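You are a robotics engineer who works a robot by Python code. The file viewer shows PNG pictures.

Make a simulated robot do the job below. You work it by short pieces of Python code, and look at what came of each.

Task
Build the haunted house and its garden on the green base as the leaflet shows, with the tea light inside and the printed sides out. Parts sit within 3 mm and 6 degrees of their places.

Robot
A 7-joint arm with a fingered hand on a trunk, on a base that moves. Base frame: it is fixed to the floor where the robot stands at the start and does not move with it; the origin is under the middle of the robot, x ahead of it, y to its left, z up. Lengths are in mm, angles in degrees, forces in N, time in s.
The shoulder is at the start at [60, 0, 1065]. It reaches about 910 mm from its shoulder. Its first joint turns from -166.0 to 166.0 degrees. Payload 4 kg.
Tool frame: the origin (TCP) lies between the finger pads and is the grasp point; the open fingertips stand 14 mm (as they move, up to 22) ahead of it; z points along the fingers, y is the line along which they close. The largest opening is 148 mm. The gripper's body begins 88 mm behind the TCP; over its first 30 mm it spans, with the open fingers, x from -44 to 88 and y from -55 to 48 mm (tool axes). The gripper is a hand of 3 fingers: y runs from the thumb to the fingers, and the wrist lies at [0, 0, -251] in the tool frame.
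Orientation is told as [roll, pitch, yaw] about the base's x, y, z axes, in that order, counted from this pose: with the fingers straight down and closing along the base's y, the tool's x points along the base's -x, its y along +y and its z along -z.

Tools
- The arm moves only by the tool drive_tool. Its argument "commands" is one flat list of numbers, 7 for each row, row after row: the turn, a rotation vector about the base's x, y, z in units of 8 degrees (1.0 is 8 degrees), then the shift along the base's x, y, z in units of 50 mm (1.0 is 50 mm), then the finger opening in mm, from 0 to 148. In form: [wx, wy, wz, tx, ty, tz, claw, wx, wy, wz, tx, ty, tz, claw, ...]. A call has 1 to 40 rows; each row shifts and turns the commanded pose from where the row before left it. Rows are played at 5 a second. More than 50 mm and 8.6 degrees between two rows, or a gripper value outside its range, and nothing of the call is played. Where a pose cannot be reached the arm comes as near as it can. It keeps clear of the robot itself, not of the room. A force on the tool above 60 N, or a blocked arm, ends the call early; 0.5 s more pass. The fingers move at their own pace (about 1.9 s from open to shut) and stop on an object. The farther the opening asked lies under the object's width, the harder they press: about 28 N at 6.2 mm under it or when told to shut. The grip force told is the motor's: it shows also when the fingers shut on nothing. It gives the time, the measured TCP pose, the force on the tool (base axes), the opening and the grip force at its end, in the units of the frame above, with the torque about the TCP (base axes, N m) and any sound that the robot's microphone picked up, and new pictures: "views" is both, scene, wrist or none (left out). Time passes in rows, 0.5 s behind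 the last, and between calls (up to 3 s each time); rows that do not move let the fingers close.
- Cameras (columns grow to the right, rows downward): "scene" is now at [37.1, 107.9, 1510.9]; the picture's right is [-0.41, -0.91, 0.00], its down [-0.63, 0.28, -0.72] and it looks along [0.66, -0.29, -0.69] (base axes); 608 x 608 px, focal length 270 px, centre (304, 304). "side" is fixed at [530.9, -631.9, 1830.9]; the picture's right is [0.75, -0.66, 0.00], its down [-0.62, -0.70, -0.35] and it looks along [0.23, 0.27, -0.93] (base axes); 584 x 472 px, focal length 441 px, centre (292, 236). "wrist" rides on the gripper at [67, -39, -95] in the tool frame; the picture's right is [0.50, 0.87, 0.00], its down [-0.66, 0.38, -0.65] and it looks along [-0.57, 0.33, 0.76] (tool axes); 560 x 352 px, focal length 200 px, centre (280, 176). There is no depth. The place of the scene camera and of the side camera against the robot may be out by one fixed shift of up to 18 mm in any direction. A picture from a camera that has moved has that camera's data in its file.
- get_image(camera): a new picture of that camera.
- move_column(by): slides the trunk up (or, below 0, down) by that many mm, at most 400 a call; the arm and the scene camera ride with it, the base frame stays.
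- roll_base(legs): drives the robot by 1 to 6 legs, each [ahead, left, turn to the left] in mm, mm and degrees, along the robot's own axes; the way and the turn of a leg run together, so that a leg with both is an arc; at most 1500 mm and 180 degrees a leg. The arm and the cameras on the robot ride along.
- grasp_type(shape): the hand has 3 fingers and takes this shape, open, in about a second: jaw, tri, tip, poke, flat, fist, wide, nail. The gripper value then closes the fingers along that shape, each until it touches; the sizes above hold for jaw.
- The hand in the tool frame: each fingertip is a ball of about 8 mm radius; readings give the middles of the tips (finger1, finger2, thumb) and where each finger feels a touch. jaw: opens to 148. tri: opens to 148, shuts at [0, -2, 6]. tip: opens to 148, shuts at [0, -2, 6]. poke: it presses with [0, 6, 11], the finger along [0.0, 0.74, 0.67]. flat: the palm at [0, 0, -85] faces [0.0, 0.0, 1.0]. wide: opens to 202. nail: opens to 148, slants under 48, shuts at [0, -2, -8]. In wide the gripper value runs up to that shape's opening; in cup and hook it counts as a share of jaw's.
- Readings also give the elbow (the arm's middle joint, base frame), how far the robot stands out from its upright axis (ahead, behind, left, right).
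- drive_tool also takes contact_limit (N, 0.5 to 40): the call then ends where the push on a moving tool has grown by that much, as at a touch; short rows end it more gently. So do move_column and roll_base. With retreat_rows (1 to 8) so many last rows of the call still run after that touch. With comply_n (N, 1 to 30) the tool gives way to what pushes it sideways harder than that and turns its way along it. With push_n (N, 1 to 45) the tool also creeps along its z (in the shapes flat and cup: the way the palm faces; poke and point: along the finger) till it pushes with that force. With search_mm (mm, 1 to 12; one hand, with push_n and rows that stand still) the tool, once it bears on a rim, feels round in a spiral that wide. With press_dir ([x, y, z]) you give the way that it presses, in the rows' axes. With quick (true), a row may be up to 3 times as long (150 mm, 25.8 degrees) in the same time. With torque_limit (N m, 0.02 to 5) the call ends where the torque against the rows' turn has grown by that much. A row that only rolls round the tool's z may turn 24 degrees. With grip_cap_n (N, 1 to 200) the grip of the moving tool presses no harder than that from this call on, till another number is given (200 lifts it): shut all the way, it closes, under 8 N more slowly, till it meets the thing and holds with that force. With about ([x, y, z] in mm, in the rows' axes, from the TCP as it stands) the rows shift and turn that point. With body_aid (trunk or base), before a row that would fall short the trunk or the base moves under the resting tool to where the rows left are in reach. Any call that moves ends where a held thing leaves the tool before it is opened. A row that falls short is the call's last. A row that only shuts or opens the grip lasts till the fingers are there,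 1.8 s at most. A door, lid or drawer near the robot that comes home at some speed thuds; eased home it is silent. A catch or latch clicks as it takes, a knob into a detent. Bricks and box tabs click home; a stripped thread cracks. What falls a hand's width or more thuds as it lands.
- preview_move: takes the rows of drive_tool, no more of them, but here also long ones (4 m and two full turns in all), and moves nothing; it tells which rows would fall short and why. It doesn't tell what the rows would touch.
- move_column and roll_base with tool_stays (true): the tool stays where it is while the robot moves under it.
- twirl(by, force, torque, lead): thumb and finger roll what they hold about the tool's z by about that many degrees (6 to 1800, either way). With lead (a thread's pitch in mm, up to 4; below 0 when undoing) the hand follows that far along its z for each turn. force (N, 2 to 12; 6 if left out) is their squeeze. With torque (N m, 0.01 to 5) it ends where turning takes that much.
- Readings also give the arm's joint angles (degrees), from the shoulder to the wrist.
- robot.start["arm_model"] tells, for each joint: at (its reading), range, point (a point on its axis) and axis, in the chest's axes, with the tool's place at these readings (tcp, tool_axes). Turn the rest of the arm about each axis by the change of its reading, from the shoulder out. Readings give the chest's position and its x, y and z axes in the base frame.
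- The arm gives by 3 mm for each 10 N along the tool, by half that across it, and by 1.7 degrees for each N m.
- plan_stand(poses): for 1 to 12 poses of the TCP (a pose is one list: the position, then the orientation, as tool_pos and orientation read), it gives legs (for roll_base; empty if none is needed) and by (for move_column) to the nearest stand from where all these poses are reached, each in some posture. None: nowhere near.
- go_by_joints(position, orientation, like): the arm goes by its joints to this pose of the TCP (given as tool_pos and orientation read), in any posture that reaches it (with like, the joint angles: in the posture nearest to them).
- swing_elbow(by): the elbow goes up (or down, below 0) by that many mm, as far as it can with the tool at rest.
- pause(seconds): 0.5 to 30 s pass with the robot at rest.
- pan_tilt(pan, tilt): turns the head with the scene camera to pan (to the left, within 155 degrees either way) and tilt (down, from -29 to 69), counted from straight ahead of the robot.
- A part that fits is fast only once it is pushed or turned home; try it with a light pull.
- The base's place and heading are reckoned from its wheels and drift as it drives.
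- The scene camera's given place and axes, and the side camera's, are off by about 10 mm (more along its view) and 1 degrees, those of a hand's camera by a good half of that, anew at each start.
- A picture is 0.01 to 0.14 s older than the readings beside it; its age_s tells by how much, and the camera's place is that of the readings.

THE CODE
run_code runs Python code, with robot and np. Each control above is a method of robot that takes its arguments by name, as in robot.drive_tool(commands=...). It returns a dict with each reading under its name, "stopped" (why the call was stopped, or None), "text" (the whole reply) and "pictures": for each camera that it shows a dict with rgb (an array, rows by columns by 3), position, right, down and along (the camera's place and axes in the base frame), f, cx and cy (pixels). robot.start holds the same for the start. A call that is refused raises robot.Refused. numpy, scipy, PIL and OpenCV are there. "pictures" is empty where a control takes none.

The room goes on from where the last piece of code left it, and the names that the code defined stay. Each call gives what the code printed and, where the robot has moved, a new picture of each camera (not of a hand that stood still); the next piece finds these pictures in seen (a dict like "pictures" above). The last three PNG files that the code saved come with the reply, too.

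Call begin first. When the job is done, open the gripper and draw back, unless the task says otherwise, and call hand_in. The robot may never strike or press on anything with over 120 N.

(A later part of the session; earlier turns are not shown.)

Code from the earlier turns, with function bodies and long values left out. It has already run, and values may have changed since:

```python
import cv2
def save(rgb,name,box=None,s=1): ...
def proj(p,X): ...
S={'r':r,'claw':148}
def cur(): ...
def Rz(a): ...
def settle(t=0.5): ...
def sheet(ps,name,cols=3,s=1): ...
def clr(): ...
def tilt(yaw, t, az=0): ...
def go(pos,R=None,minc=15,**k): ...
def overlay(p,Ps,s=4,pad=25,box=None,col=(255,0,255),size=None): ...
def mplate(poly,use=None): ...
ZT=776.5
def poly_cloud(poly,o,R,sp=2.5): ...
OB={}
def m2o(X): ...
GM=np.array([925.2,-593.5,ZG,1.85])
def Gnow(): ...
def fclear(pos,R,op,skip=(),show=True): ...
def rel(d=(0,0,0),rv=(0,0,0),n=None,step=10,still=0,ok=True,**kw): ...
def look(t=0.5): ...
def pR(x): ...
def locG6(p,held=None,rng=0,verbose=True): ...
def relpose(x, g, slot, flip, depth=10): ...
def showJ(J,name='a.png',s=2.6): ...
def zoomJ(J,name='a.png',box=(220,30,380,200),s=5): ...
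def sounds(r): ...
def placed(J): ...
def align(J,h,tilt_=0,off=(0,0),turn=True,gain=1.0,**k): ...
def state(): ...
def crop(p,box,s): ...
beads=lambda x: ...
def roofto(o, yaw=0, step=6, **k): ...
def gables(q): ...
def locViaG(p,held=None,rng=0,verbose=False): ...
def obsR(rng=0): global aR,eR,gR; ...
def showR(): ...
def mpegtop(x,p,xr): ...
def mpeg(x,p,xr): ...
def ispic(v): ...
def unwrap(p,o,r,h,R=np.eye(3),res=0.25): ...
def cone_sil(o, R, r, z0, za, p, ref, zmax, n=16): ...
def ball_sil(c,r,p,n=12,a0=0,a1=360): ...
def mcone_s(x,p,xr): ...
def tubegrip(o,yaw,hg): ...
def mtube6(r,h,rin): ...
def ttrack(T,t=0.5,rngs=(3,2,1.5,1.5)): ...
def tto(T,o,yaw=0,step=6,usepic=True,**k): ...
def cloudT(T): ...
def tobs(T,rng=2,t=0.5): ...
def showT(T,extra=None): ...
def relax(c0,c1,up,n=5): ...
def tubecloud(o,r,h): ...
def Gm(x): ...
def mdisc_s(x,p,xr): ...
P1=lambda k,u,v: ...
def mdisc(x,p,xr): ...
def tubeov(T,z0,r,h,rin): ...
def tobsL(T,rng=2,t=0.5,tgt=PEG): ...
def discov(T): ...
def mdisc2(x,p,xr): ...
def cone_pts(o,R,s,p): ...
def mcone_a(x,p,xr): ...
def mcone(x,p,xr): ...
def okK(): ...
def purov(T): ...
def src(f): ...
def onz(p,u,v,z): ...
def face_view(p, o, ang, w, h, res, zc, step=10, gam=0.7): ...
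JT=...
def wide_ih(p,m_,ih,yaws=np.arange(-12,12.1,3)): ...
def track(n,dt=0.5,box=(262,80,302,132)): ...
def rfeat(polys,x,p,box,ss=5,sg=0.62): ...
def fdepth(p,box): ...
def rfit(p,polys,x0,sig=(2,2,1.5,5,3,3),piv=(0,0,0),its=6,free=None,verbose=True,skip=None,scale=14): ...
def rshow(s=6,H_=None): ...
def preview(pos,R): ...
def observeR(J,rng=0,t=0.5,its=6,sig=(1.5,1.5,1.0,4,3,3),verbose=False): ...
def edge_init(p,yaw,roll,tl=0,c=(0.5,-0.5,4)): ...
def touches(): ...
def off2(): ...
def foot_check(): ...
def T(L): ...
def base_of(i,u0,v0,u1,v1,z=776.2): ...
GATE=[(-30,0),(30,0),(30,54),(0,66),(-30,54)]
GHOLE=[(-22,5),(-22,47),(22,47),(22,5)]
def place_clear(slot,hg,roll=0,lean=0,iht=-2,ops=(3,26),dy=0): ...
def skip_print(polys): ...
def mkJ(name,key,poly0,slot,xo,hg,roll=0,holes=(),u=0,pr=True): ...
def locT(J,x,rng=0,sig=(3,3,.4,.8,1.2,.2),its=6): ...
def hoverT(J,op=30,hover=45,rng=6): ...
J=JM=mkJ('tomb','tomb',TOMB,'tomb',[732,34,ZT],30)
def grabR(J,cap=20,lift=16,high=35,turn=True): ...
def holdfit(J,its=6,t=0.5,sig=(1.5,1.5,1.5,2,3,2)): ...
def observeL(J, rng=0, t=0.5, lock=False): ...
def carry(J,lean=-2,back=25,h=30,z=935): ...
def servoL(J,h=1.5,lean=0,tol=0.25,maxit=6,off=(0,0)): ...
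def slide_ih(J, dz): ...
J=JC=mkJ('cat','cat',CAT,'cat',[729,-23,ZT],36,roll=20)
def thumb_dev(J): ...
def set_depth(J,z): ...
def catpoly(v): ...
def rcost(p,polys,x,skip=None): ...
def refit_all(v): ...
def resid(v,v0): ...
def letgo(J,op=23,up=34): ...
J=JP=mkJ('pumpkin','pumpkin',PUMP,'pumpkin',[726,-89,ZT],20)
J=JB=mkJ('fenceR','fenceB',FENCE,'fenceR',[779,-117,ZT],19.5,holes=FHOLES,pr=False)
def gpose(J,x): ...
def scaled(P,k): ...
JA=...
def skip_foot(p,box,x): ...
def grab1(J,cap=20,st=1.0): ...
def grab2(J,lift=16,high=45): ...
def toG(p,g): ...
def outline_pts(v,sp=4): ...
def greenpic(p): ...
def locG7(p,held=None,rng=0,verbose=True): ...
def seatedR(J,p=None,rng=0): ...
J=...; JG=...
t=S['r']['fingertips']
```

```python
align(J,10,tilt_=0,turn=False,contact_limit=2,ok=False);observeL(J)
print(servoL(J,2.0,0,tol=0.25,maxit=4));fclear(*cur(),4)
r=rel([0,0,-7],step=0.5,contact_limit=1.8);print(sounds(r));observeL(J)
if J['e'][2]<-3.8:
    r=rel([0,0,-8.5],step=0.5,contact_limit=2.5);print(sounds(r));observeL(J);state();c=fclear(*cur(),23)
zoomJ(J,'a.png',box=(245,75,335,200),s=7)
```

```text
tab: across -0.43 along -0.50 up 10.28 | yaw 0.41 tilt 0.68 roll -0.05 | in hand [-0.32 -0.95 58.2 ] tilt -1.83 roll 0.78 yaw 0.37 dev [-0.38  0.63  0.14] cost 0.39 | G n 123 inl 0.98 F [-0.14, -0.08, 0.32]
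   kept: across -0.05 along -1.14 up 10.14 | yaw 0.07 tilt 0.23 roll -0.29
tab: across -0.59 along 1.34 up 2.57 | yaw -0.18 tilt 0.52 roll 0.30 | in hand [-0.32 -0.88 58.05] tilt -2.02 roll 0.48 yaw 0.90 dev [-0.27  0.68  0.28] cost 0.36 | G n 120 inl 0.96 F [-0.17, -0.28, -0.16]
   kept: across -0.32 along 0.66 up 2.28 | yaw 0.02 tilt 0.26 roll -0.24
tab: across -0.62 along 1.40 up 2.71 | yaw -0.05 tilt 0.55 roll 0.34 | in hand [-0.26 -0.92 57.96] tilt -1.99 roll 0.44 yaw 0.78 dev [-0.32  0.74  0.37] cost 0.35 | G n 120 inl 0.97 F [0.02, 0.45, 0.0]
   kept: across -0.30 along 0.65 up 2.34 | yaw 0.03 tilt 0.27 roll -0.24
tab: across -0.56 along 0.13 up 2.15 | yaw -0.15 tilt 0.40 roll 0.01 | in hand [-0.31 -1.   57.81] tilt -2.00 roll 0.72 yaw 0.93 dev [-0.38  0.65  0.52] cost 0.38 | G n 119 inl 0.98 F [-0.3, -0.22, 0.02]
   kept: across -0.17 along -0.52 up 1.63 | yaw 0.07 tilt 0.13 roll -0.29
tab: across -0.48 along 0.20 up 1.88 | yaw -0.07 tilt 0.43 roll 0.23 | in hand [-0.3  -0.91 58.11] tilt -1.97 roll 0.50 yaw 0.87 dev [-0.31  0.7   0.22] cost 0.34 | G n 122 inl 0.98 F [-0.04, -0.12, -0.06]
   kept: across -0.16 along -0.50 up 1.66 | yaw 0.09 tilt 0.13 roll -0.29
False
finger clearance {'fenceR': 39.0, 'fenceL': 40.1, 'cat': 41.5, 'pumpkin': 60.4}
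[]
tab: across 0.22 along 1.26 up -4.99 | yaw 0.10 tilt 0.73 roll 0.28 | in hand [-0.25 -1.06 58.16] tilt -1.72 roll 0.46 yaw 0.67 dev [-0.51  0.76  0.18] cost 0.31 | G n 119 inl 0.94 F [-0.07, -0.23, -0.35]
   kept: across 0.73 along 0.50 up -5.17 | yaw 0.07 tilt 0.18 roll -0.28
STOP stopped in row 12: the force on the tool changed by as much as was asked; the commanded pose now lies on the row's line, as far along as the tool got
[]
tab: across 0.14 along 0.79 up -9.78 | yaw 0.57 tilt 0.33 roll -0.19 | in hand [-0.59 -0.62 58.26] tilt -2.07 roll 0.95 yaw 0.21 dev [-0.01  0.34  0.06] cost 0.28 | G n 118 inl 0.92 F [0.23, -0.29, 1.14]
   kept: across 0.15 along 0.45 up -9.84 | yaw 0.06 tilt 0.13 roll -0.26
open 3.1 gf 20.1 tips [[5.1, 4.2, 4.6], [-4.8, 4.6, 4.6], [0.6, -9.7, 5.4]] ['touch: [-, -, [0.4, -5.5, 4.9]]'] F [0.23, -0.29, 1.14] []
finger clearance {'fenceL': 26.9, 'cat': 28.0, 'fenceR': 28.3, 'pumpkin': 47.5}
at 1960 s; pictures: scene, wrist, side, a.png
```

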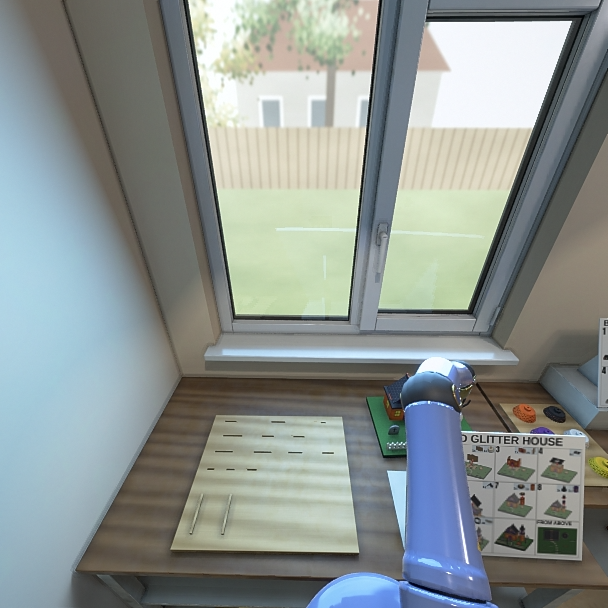

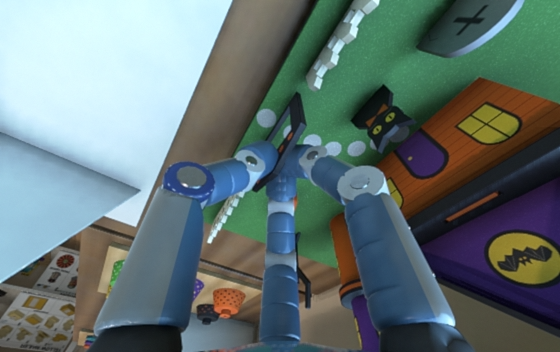

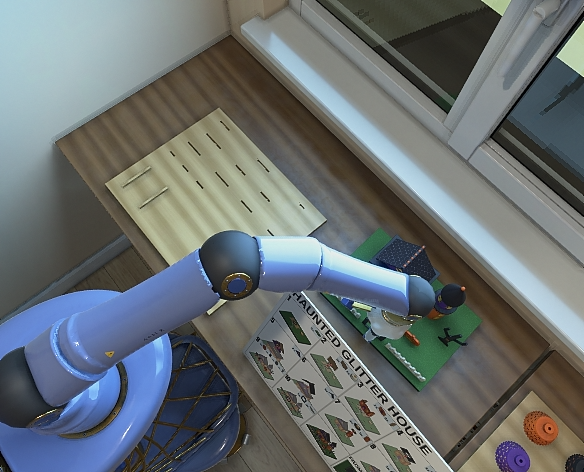

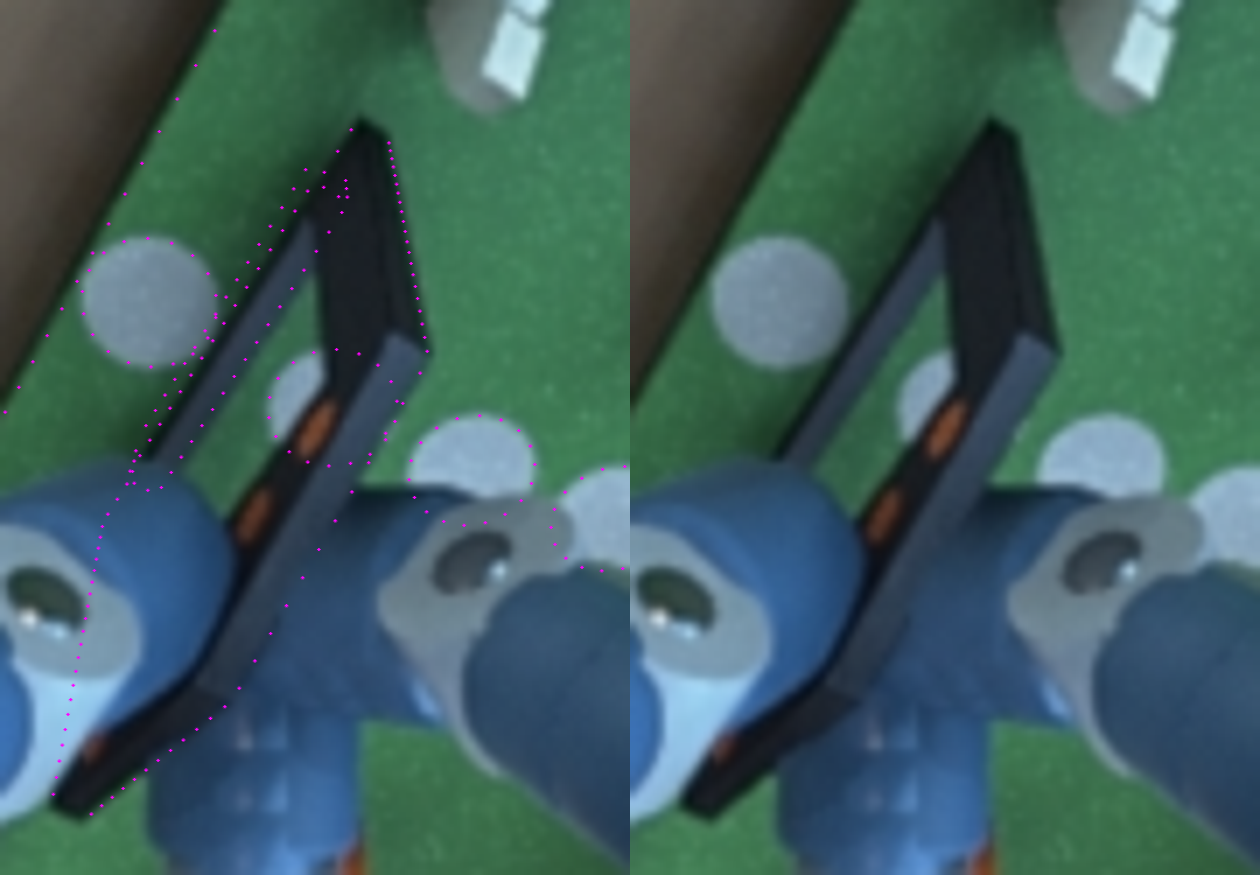

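```python
if letgo(J,up=34):
    seatedR(J);placed(J);save(rshow(5),'b.png')
    go(cur()[0]+[14,0,60],step=10);go(cur()[0]+[8,0,90],step=15,claw=148)
    FP=[]
    for pos,yaw in[((805,-668,1030),-30),((805,-590,1030),-60),((800,-540,1020),-85)]:
        R=tilt(yaw,0);c=fclear(np.array(pos,float),R,148)
        if c and min(c.values())<20: print('skip');continue
        go(pos,R,step=20);FP.append(look())
    sheet([overlay(p,np.zeros((1,3)),s=1.6,box=[0,0,560,352]) for p in FP],'a.png',2)
```

```text
open 23.9 gf 0.0 tips [[16.8, 9.5, 5.9], [-16.1, 10.4, 5.5], [0.4, -19.9, 6.0]] [] F [-0.18, 0.41, -0.19] []
26.7
gate offset [-0.31  0.38 -1.78] angles [ 0.16  0.42 -0.16] cost 0.37 G n 127
finger clearance {'coneT': 76.9, 'roof': 90.4}
finger clearance {'roof': 80.2, 'gfront': 96.8}
finger clearance {'roof': 79.1}
at 1977 s; pictures: scene, wrist, side, b.png, a.png
```

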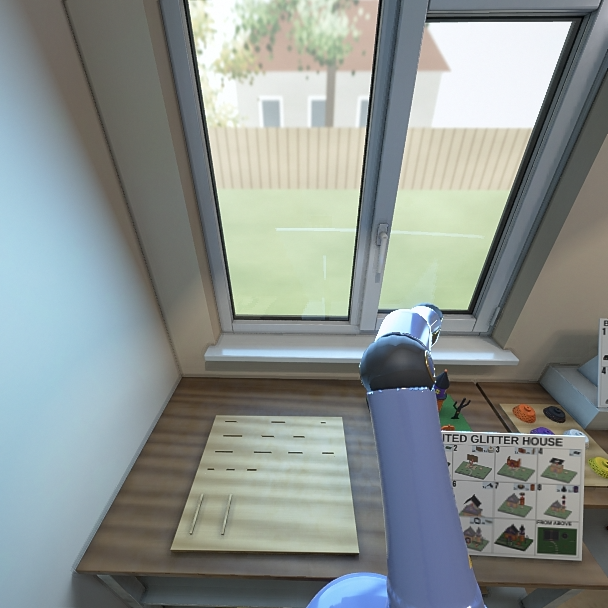

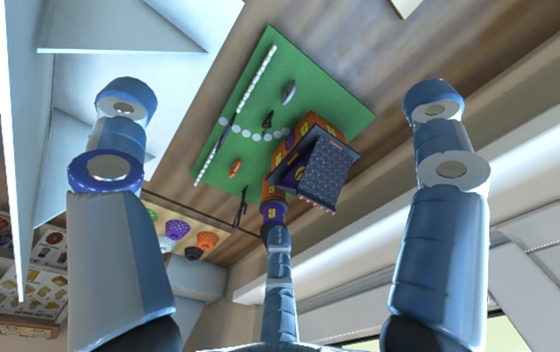

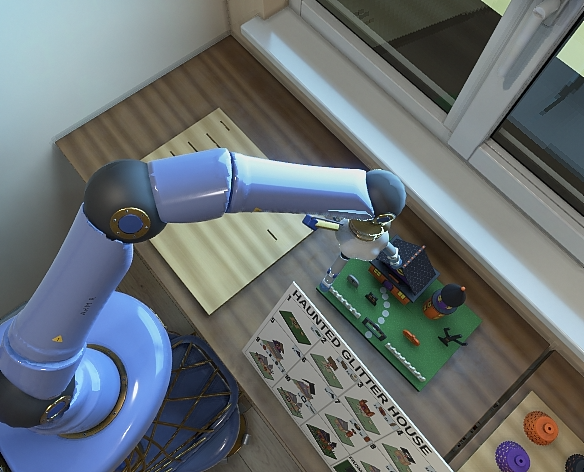

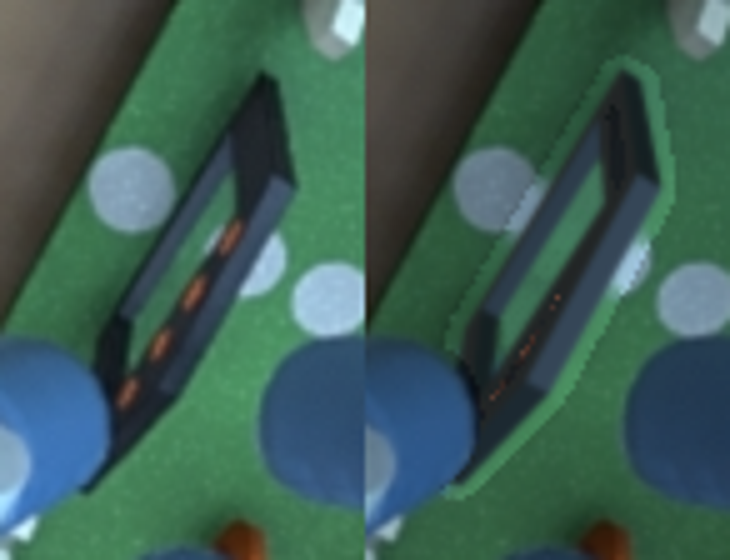

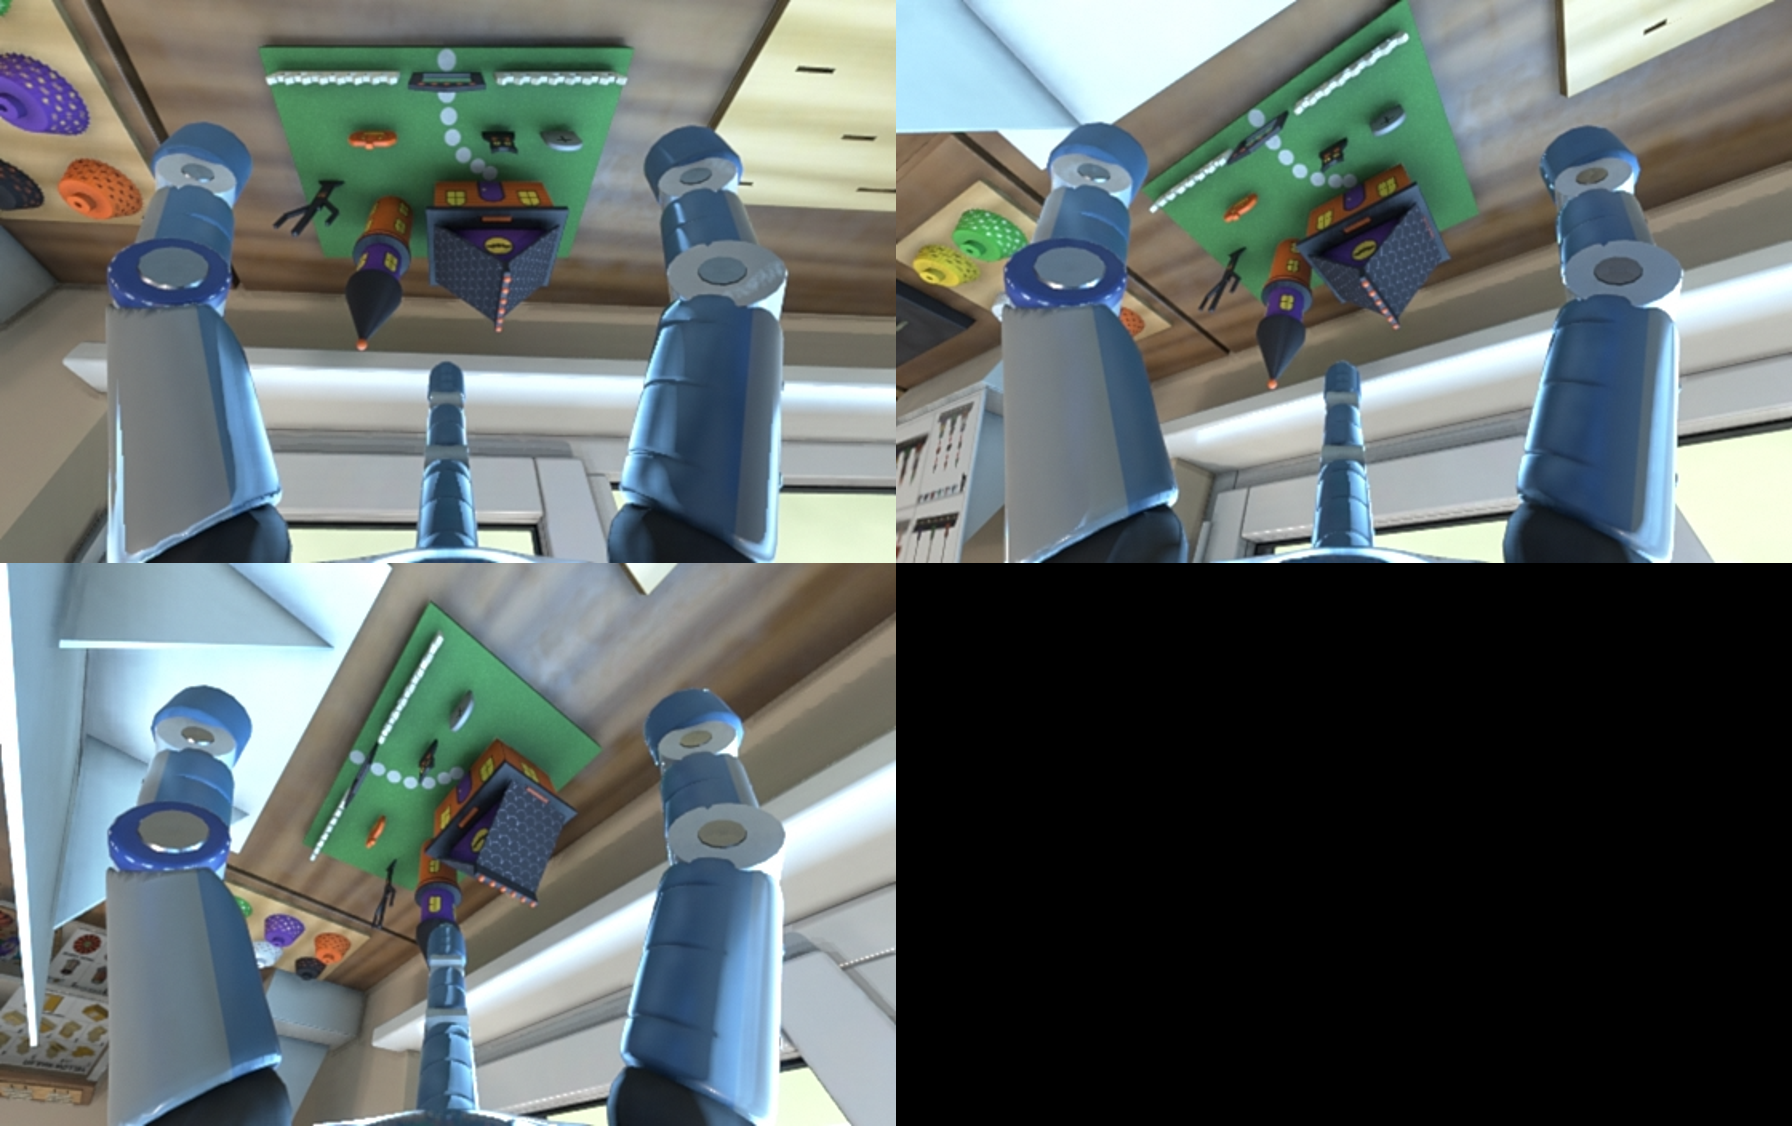

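```python
ims=[]
for p in FP:
    g=locG7(p,None,5,True);P=[]
    for Jx in(JT,JM,JC,JP,JB,JA,JG):
        s=Jx['slot'];x=np.r_[g[:3]+pR(g)@[s[0],s[1],0],g[3],0,0];P.append(mplate(Jx['poly0'])(x,p,x)[0])
    H=[]
    for k in('roof','ceil','coneT','orangeT','discT','purpleT'):
        C=((OB[k]-GM[:3])@Rz(GM[3]))@pR(g).T+g[:3];H.append(cv2.convexHull(proj(p,C).astype(np.float32))[:,0])
    allp=np.vstack(H+[proj(p,np.vstack(P))]);box=[int(max(0,allp[:,0].min()-12)),int(max(0,allp[:,1].min()-12)),int(min(560,allp[:,0].max()+12)),int(min(352,allp[:,1].max()+12))];sc=5
    im=overlay(p,P,s=sc,box=box)
    for h in H: cv2.polylines(im,[np.round(((h-box[:2])*sc-0.5)*16).astype(np.int32)],True,(0,255,255),1,cv2.LINE_AA,4)
    ims.append(im[::-1,::-1])
save(ims[0],'a.png');save(ims[1],'b.png');save(ims[2],'c.png')
```

```text
G [ 922.07 -618.86  779.75    0.4    -0.01    0.01] sd [0.09 0.13 0.27 0.04] n 273 inl 0.98 med 0.11
G [ 921.63 -620.27  779.78    0.41   -0.07    0.17] sd [0.1  0.12 0.31 0.05] n 257 inl 0.98 med 0.10
G [ 920.73 -621.37  780.75    0.46   -0.02    0.14] sd [0.1  0.14 0.33 0.06] n 252 inl 0.98 med 0.11
at 1977 s; pictures: a.png, b.png, c.png
```

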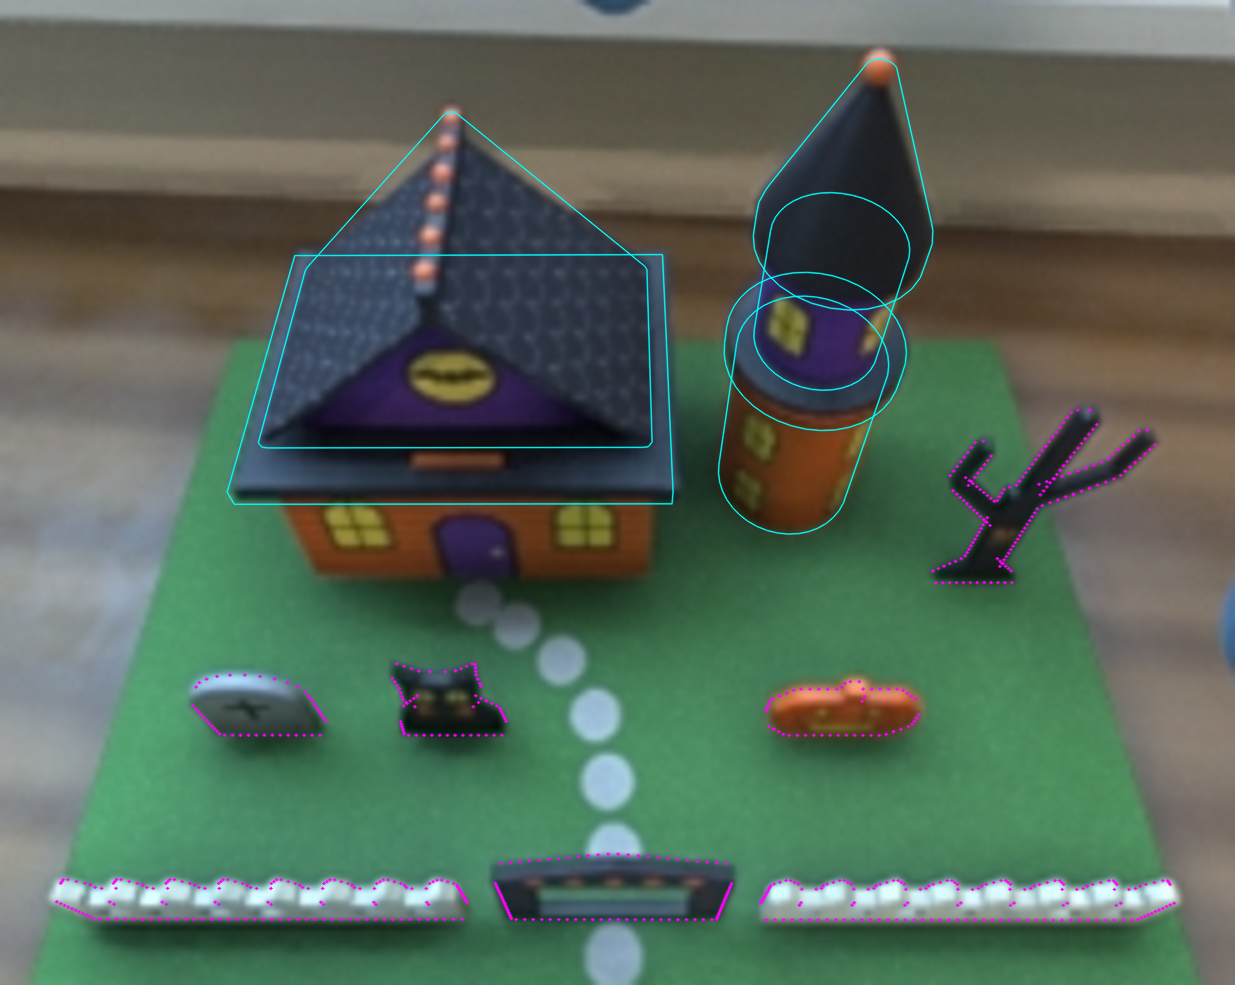

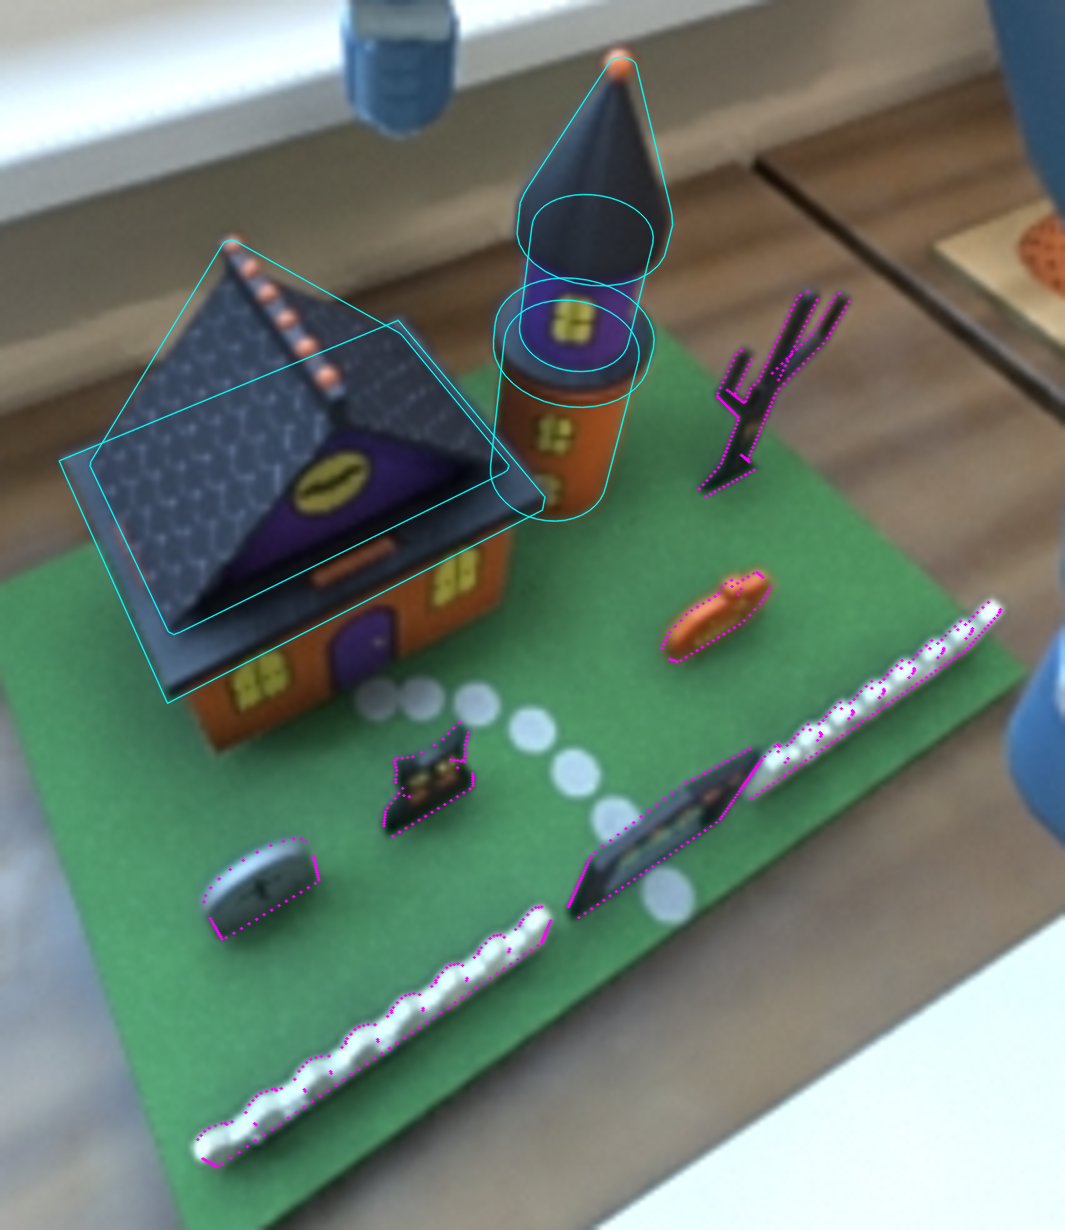

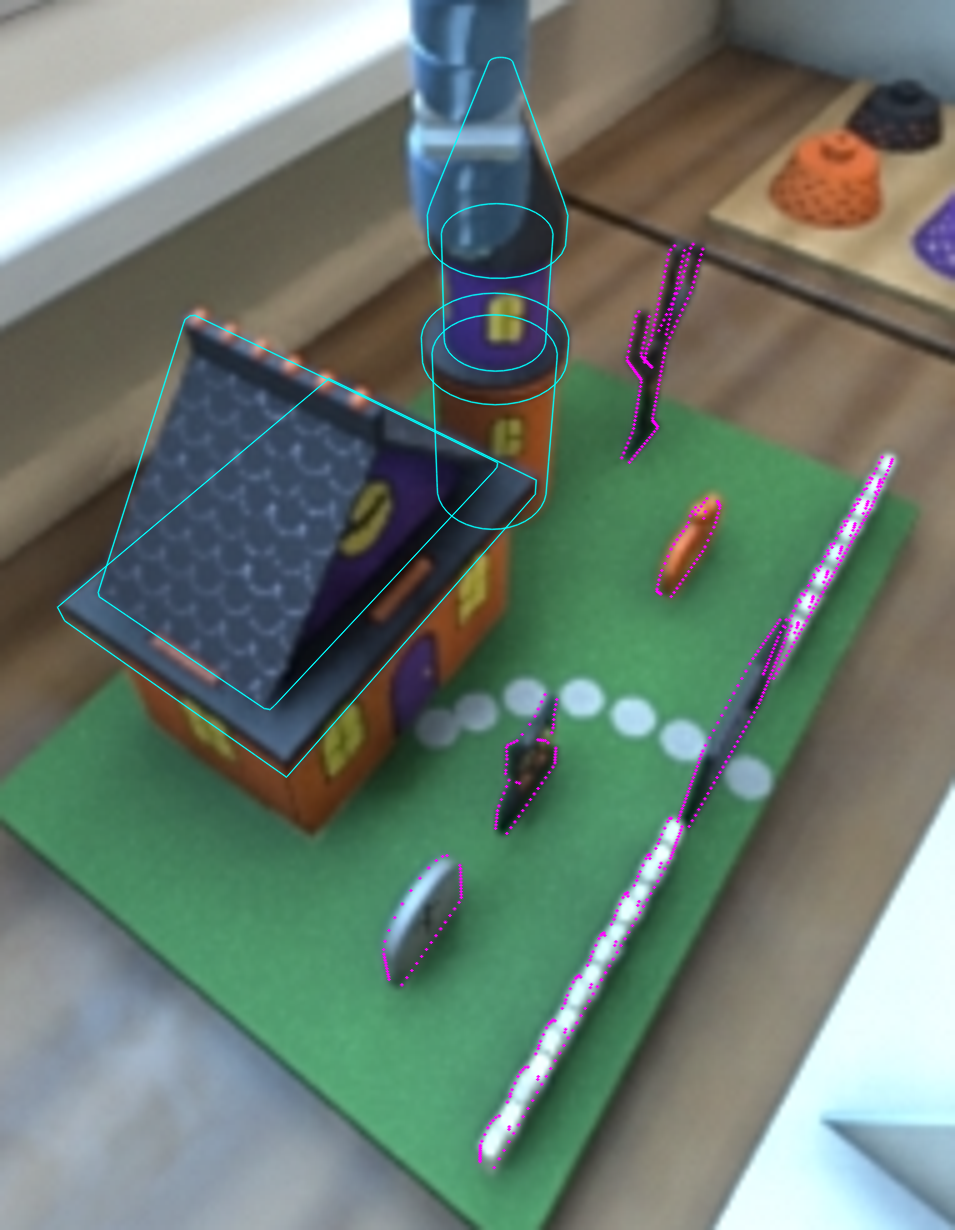

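```python
go([800,-400,1070],tilt(-80,0),step=25); go([640,-120,1060],tilt(-50,0),step=30); settle(2.0); state(); print(sounds(S['r']), cur()[0])
ps_=robot.get_image(camera='scene')['pictures']['scene'];pd_=robot.get_image(camera='side')['pictures']['side']
save(crop(ps_,(360,355,600,570),5),'a.png');save(crop(pd_,(290,210,510,410),5),'b.png')
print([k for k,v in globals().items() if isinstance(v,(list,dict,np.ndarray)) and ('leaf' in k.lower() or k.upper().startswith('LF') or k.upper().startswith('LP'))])
```

```text
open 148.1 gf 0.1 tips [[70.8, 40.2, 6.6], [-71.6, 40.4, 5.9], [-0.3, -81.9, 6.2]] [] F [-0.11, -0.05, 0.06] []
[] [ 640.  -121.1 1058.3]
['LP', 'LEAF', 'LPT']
at 1983 s; pictures: scene, wrist, side, a.png, b.png
```

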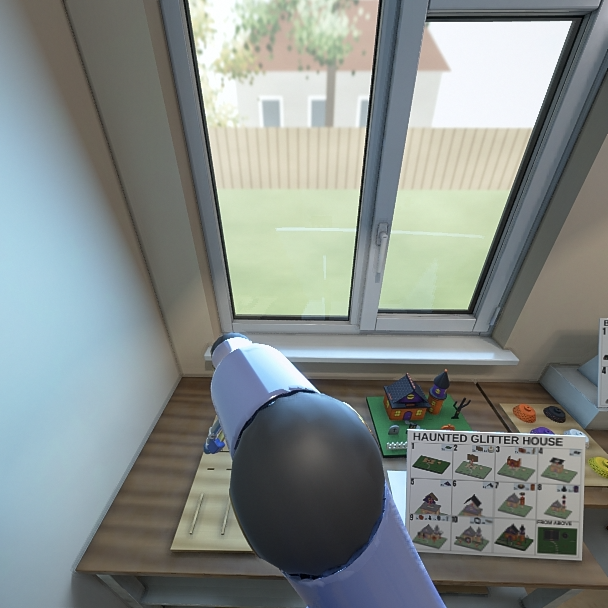

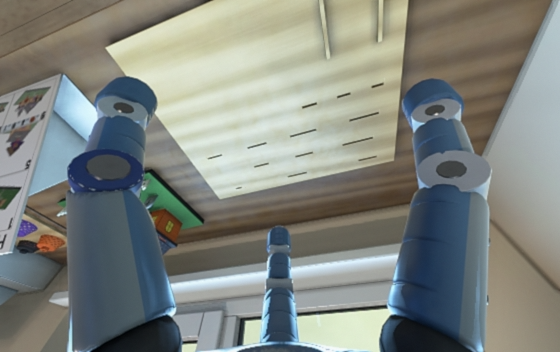

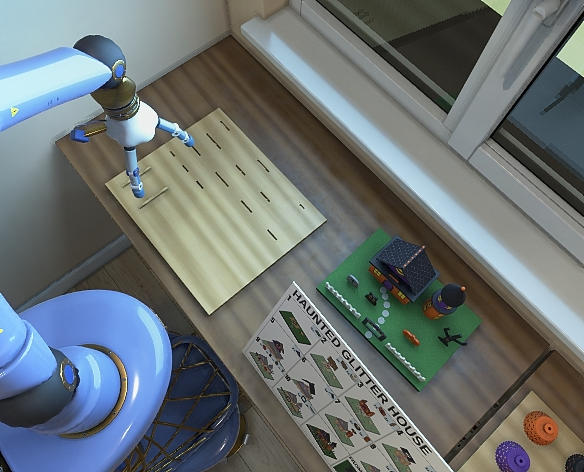

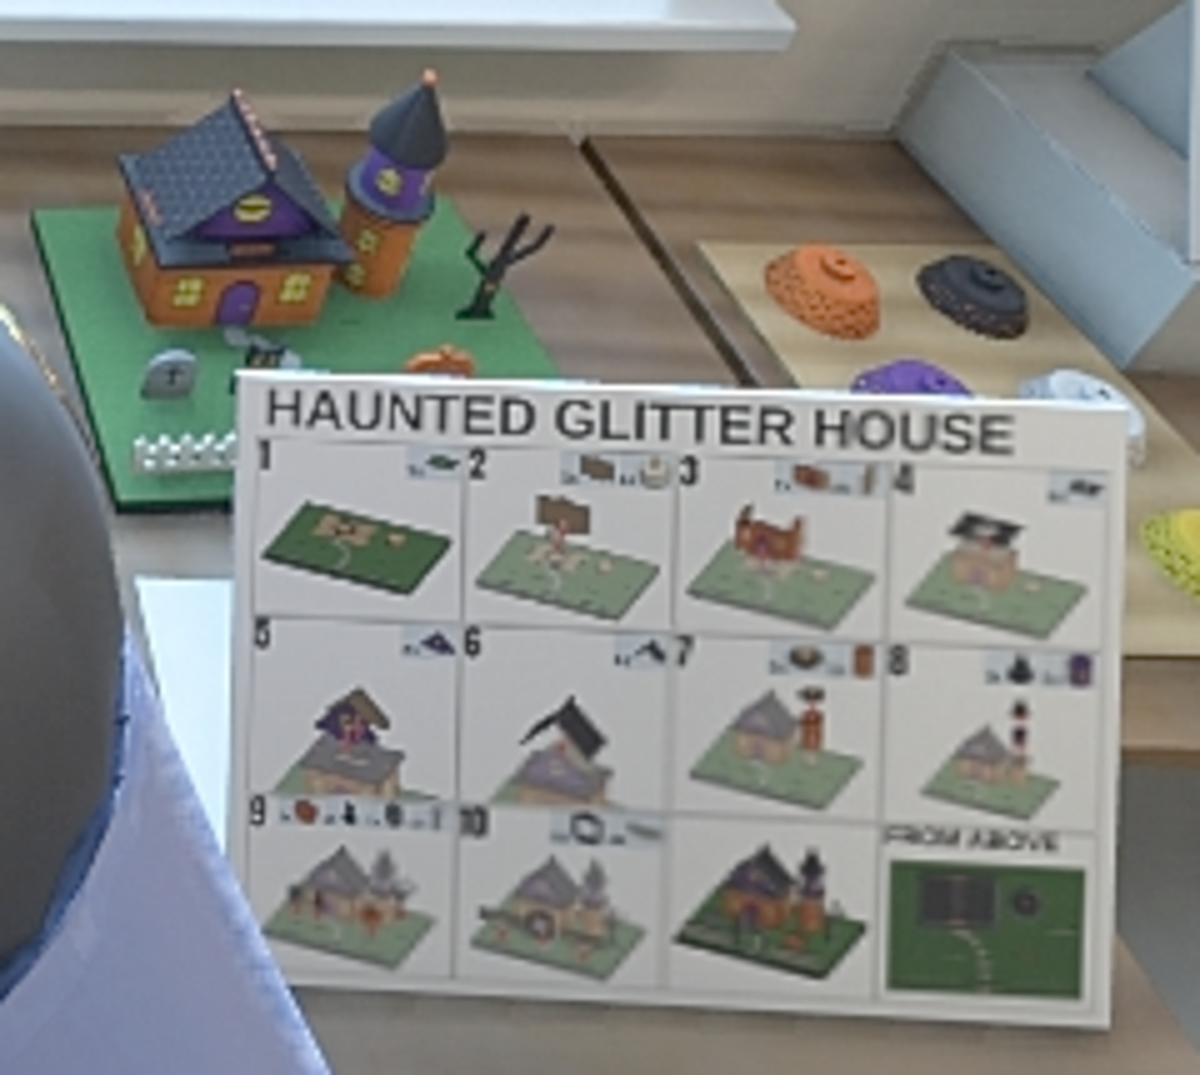

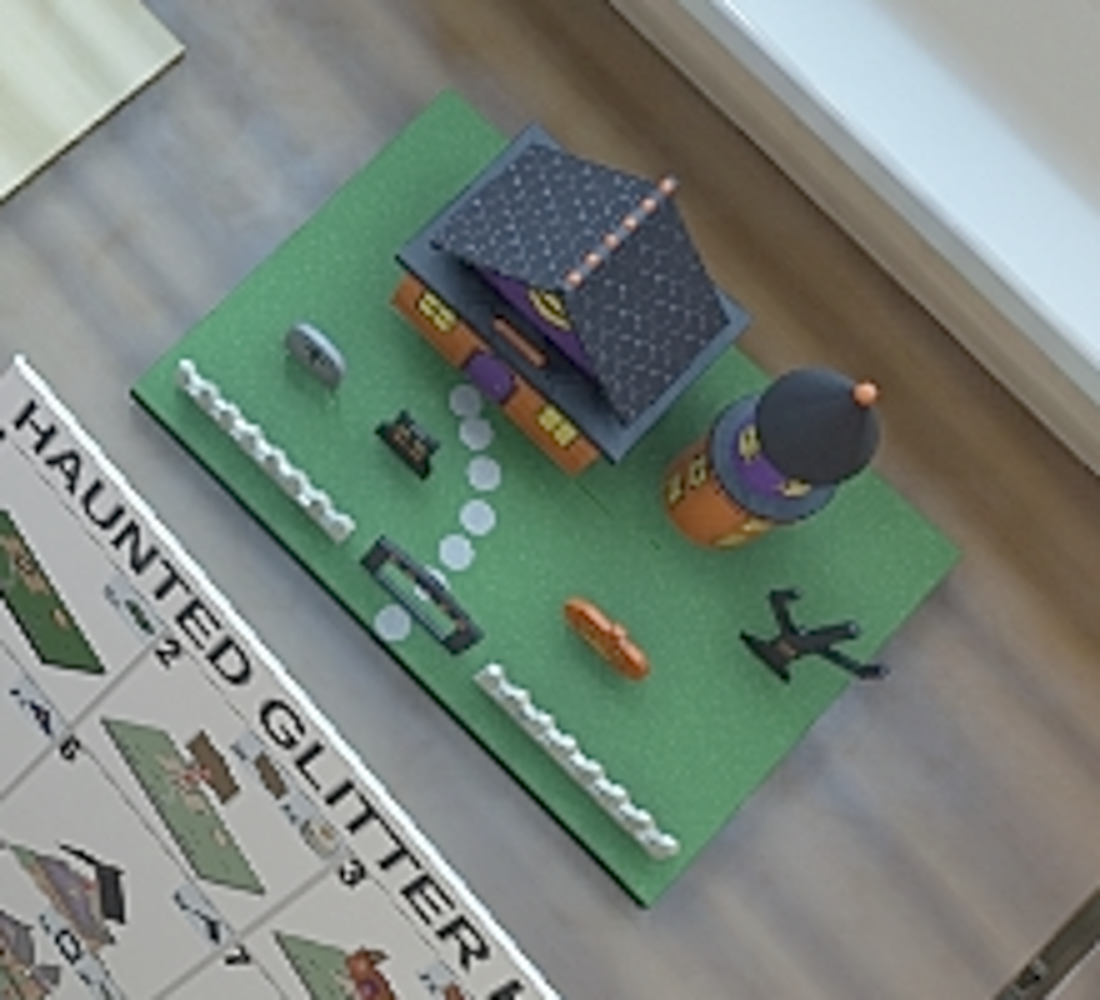

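Request:
hand_in()

```text
Handed in.
```

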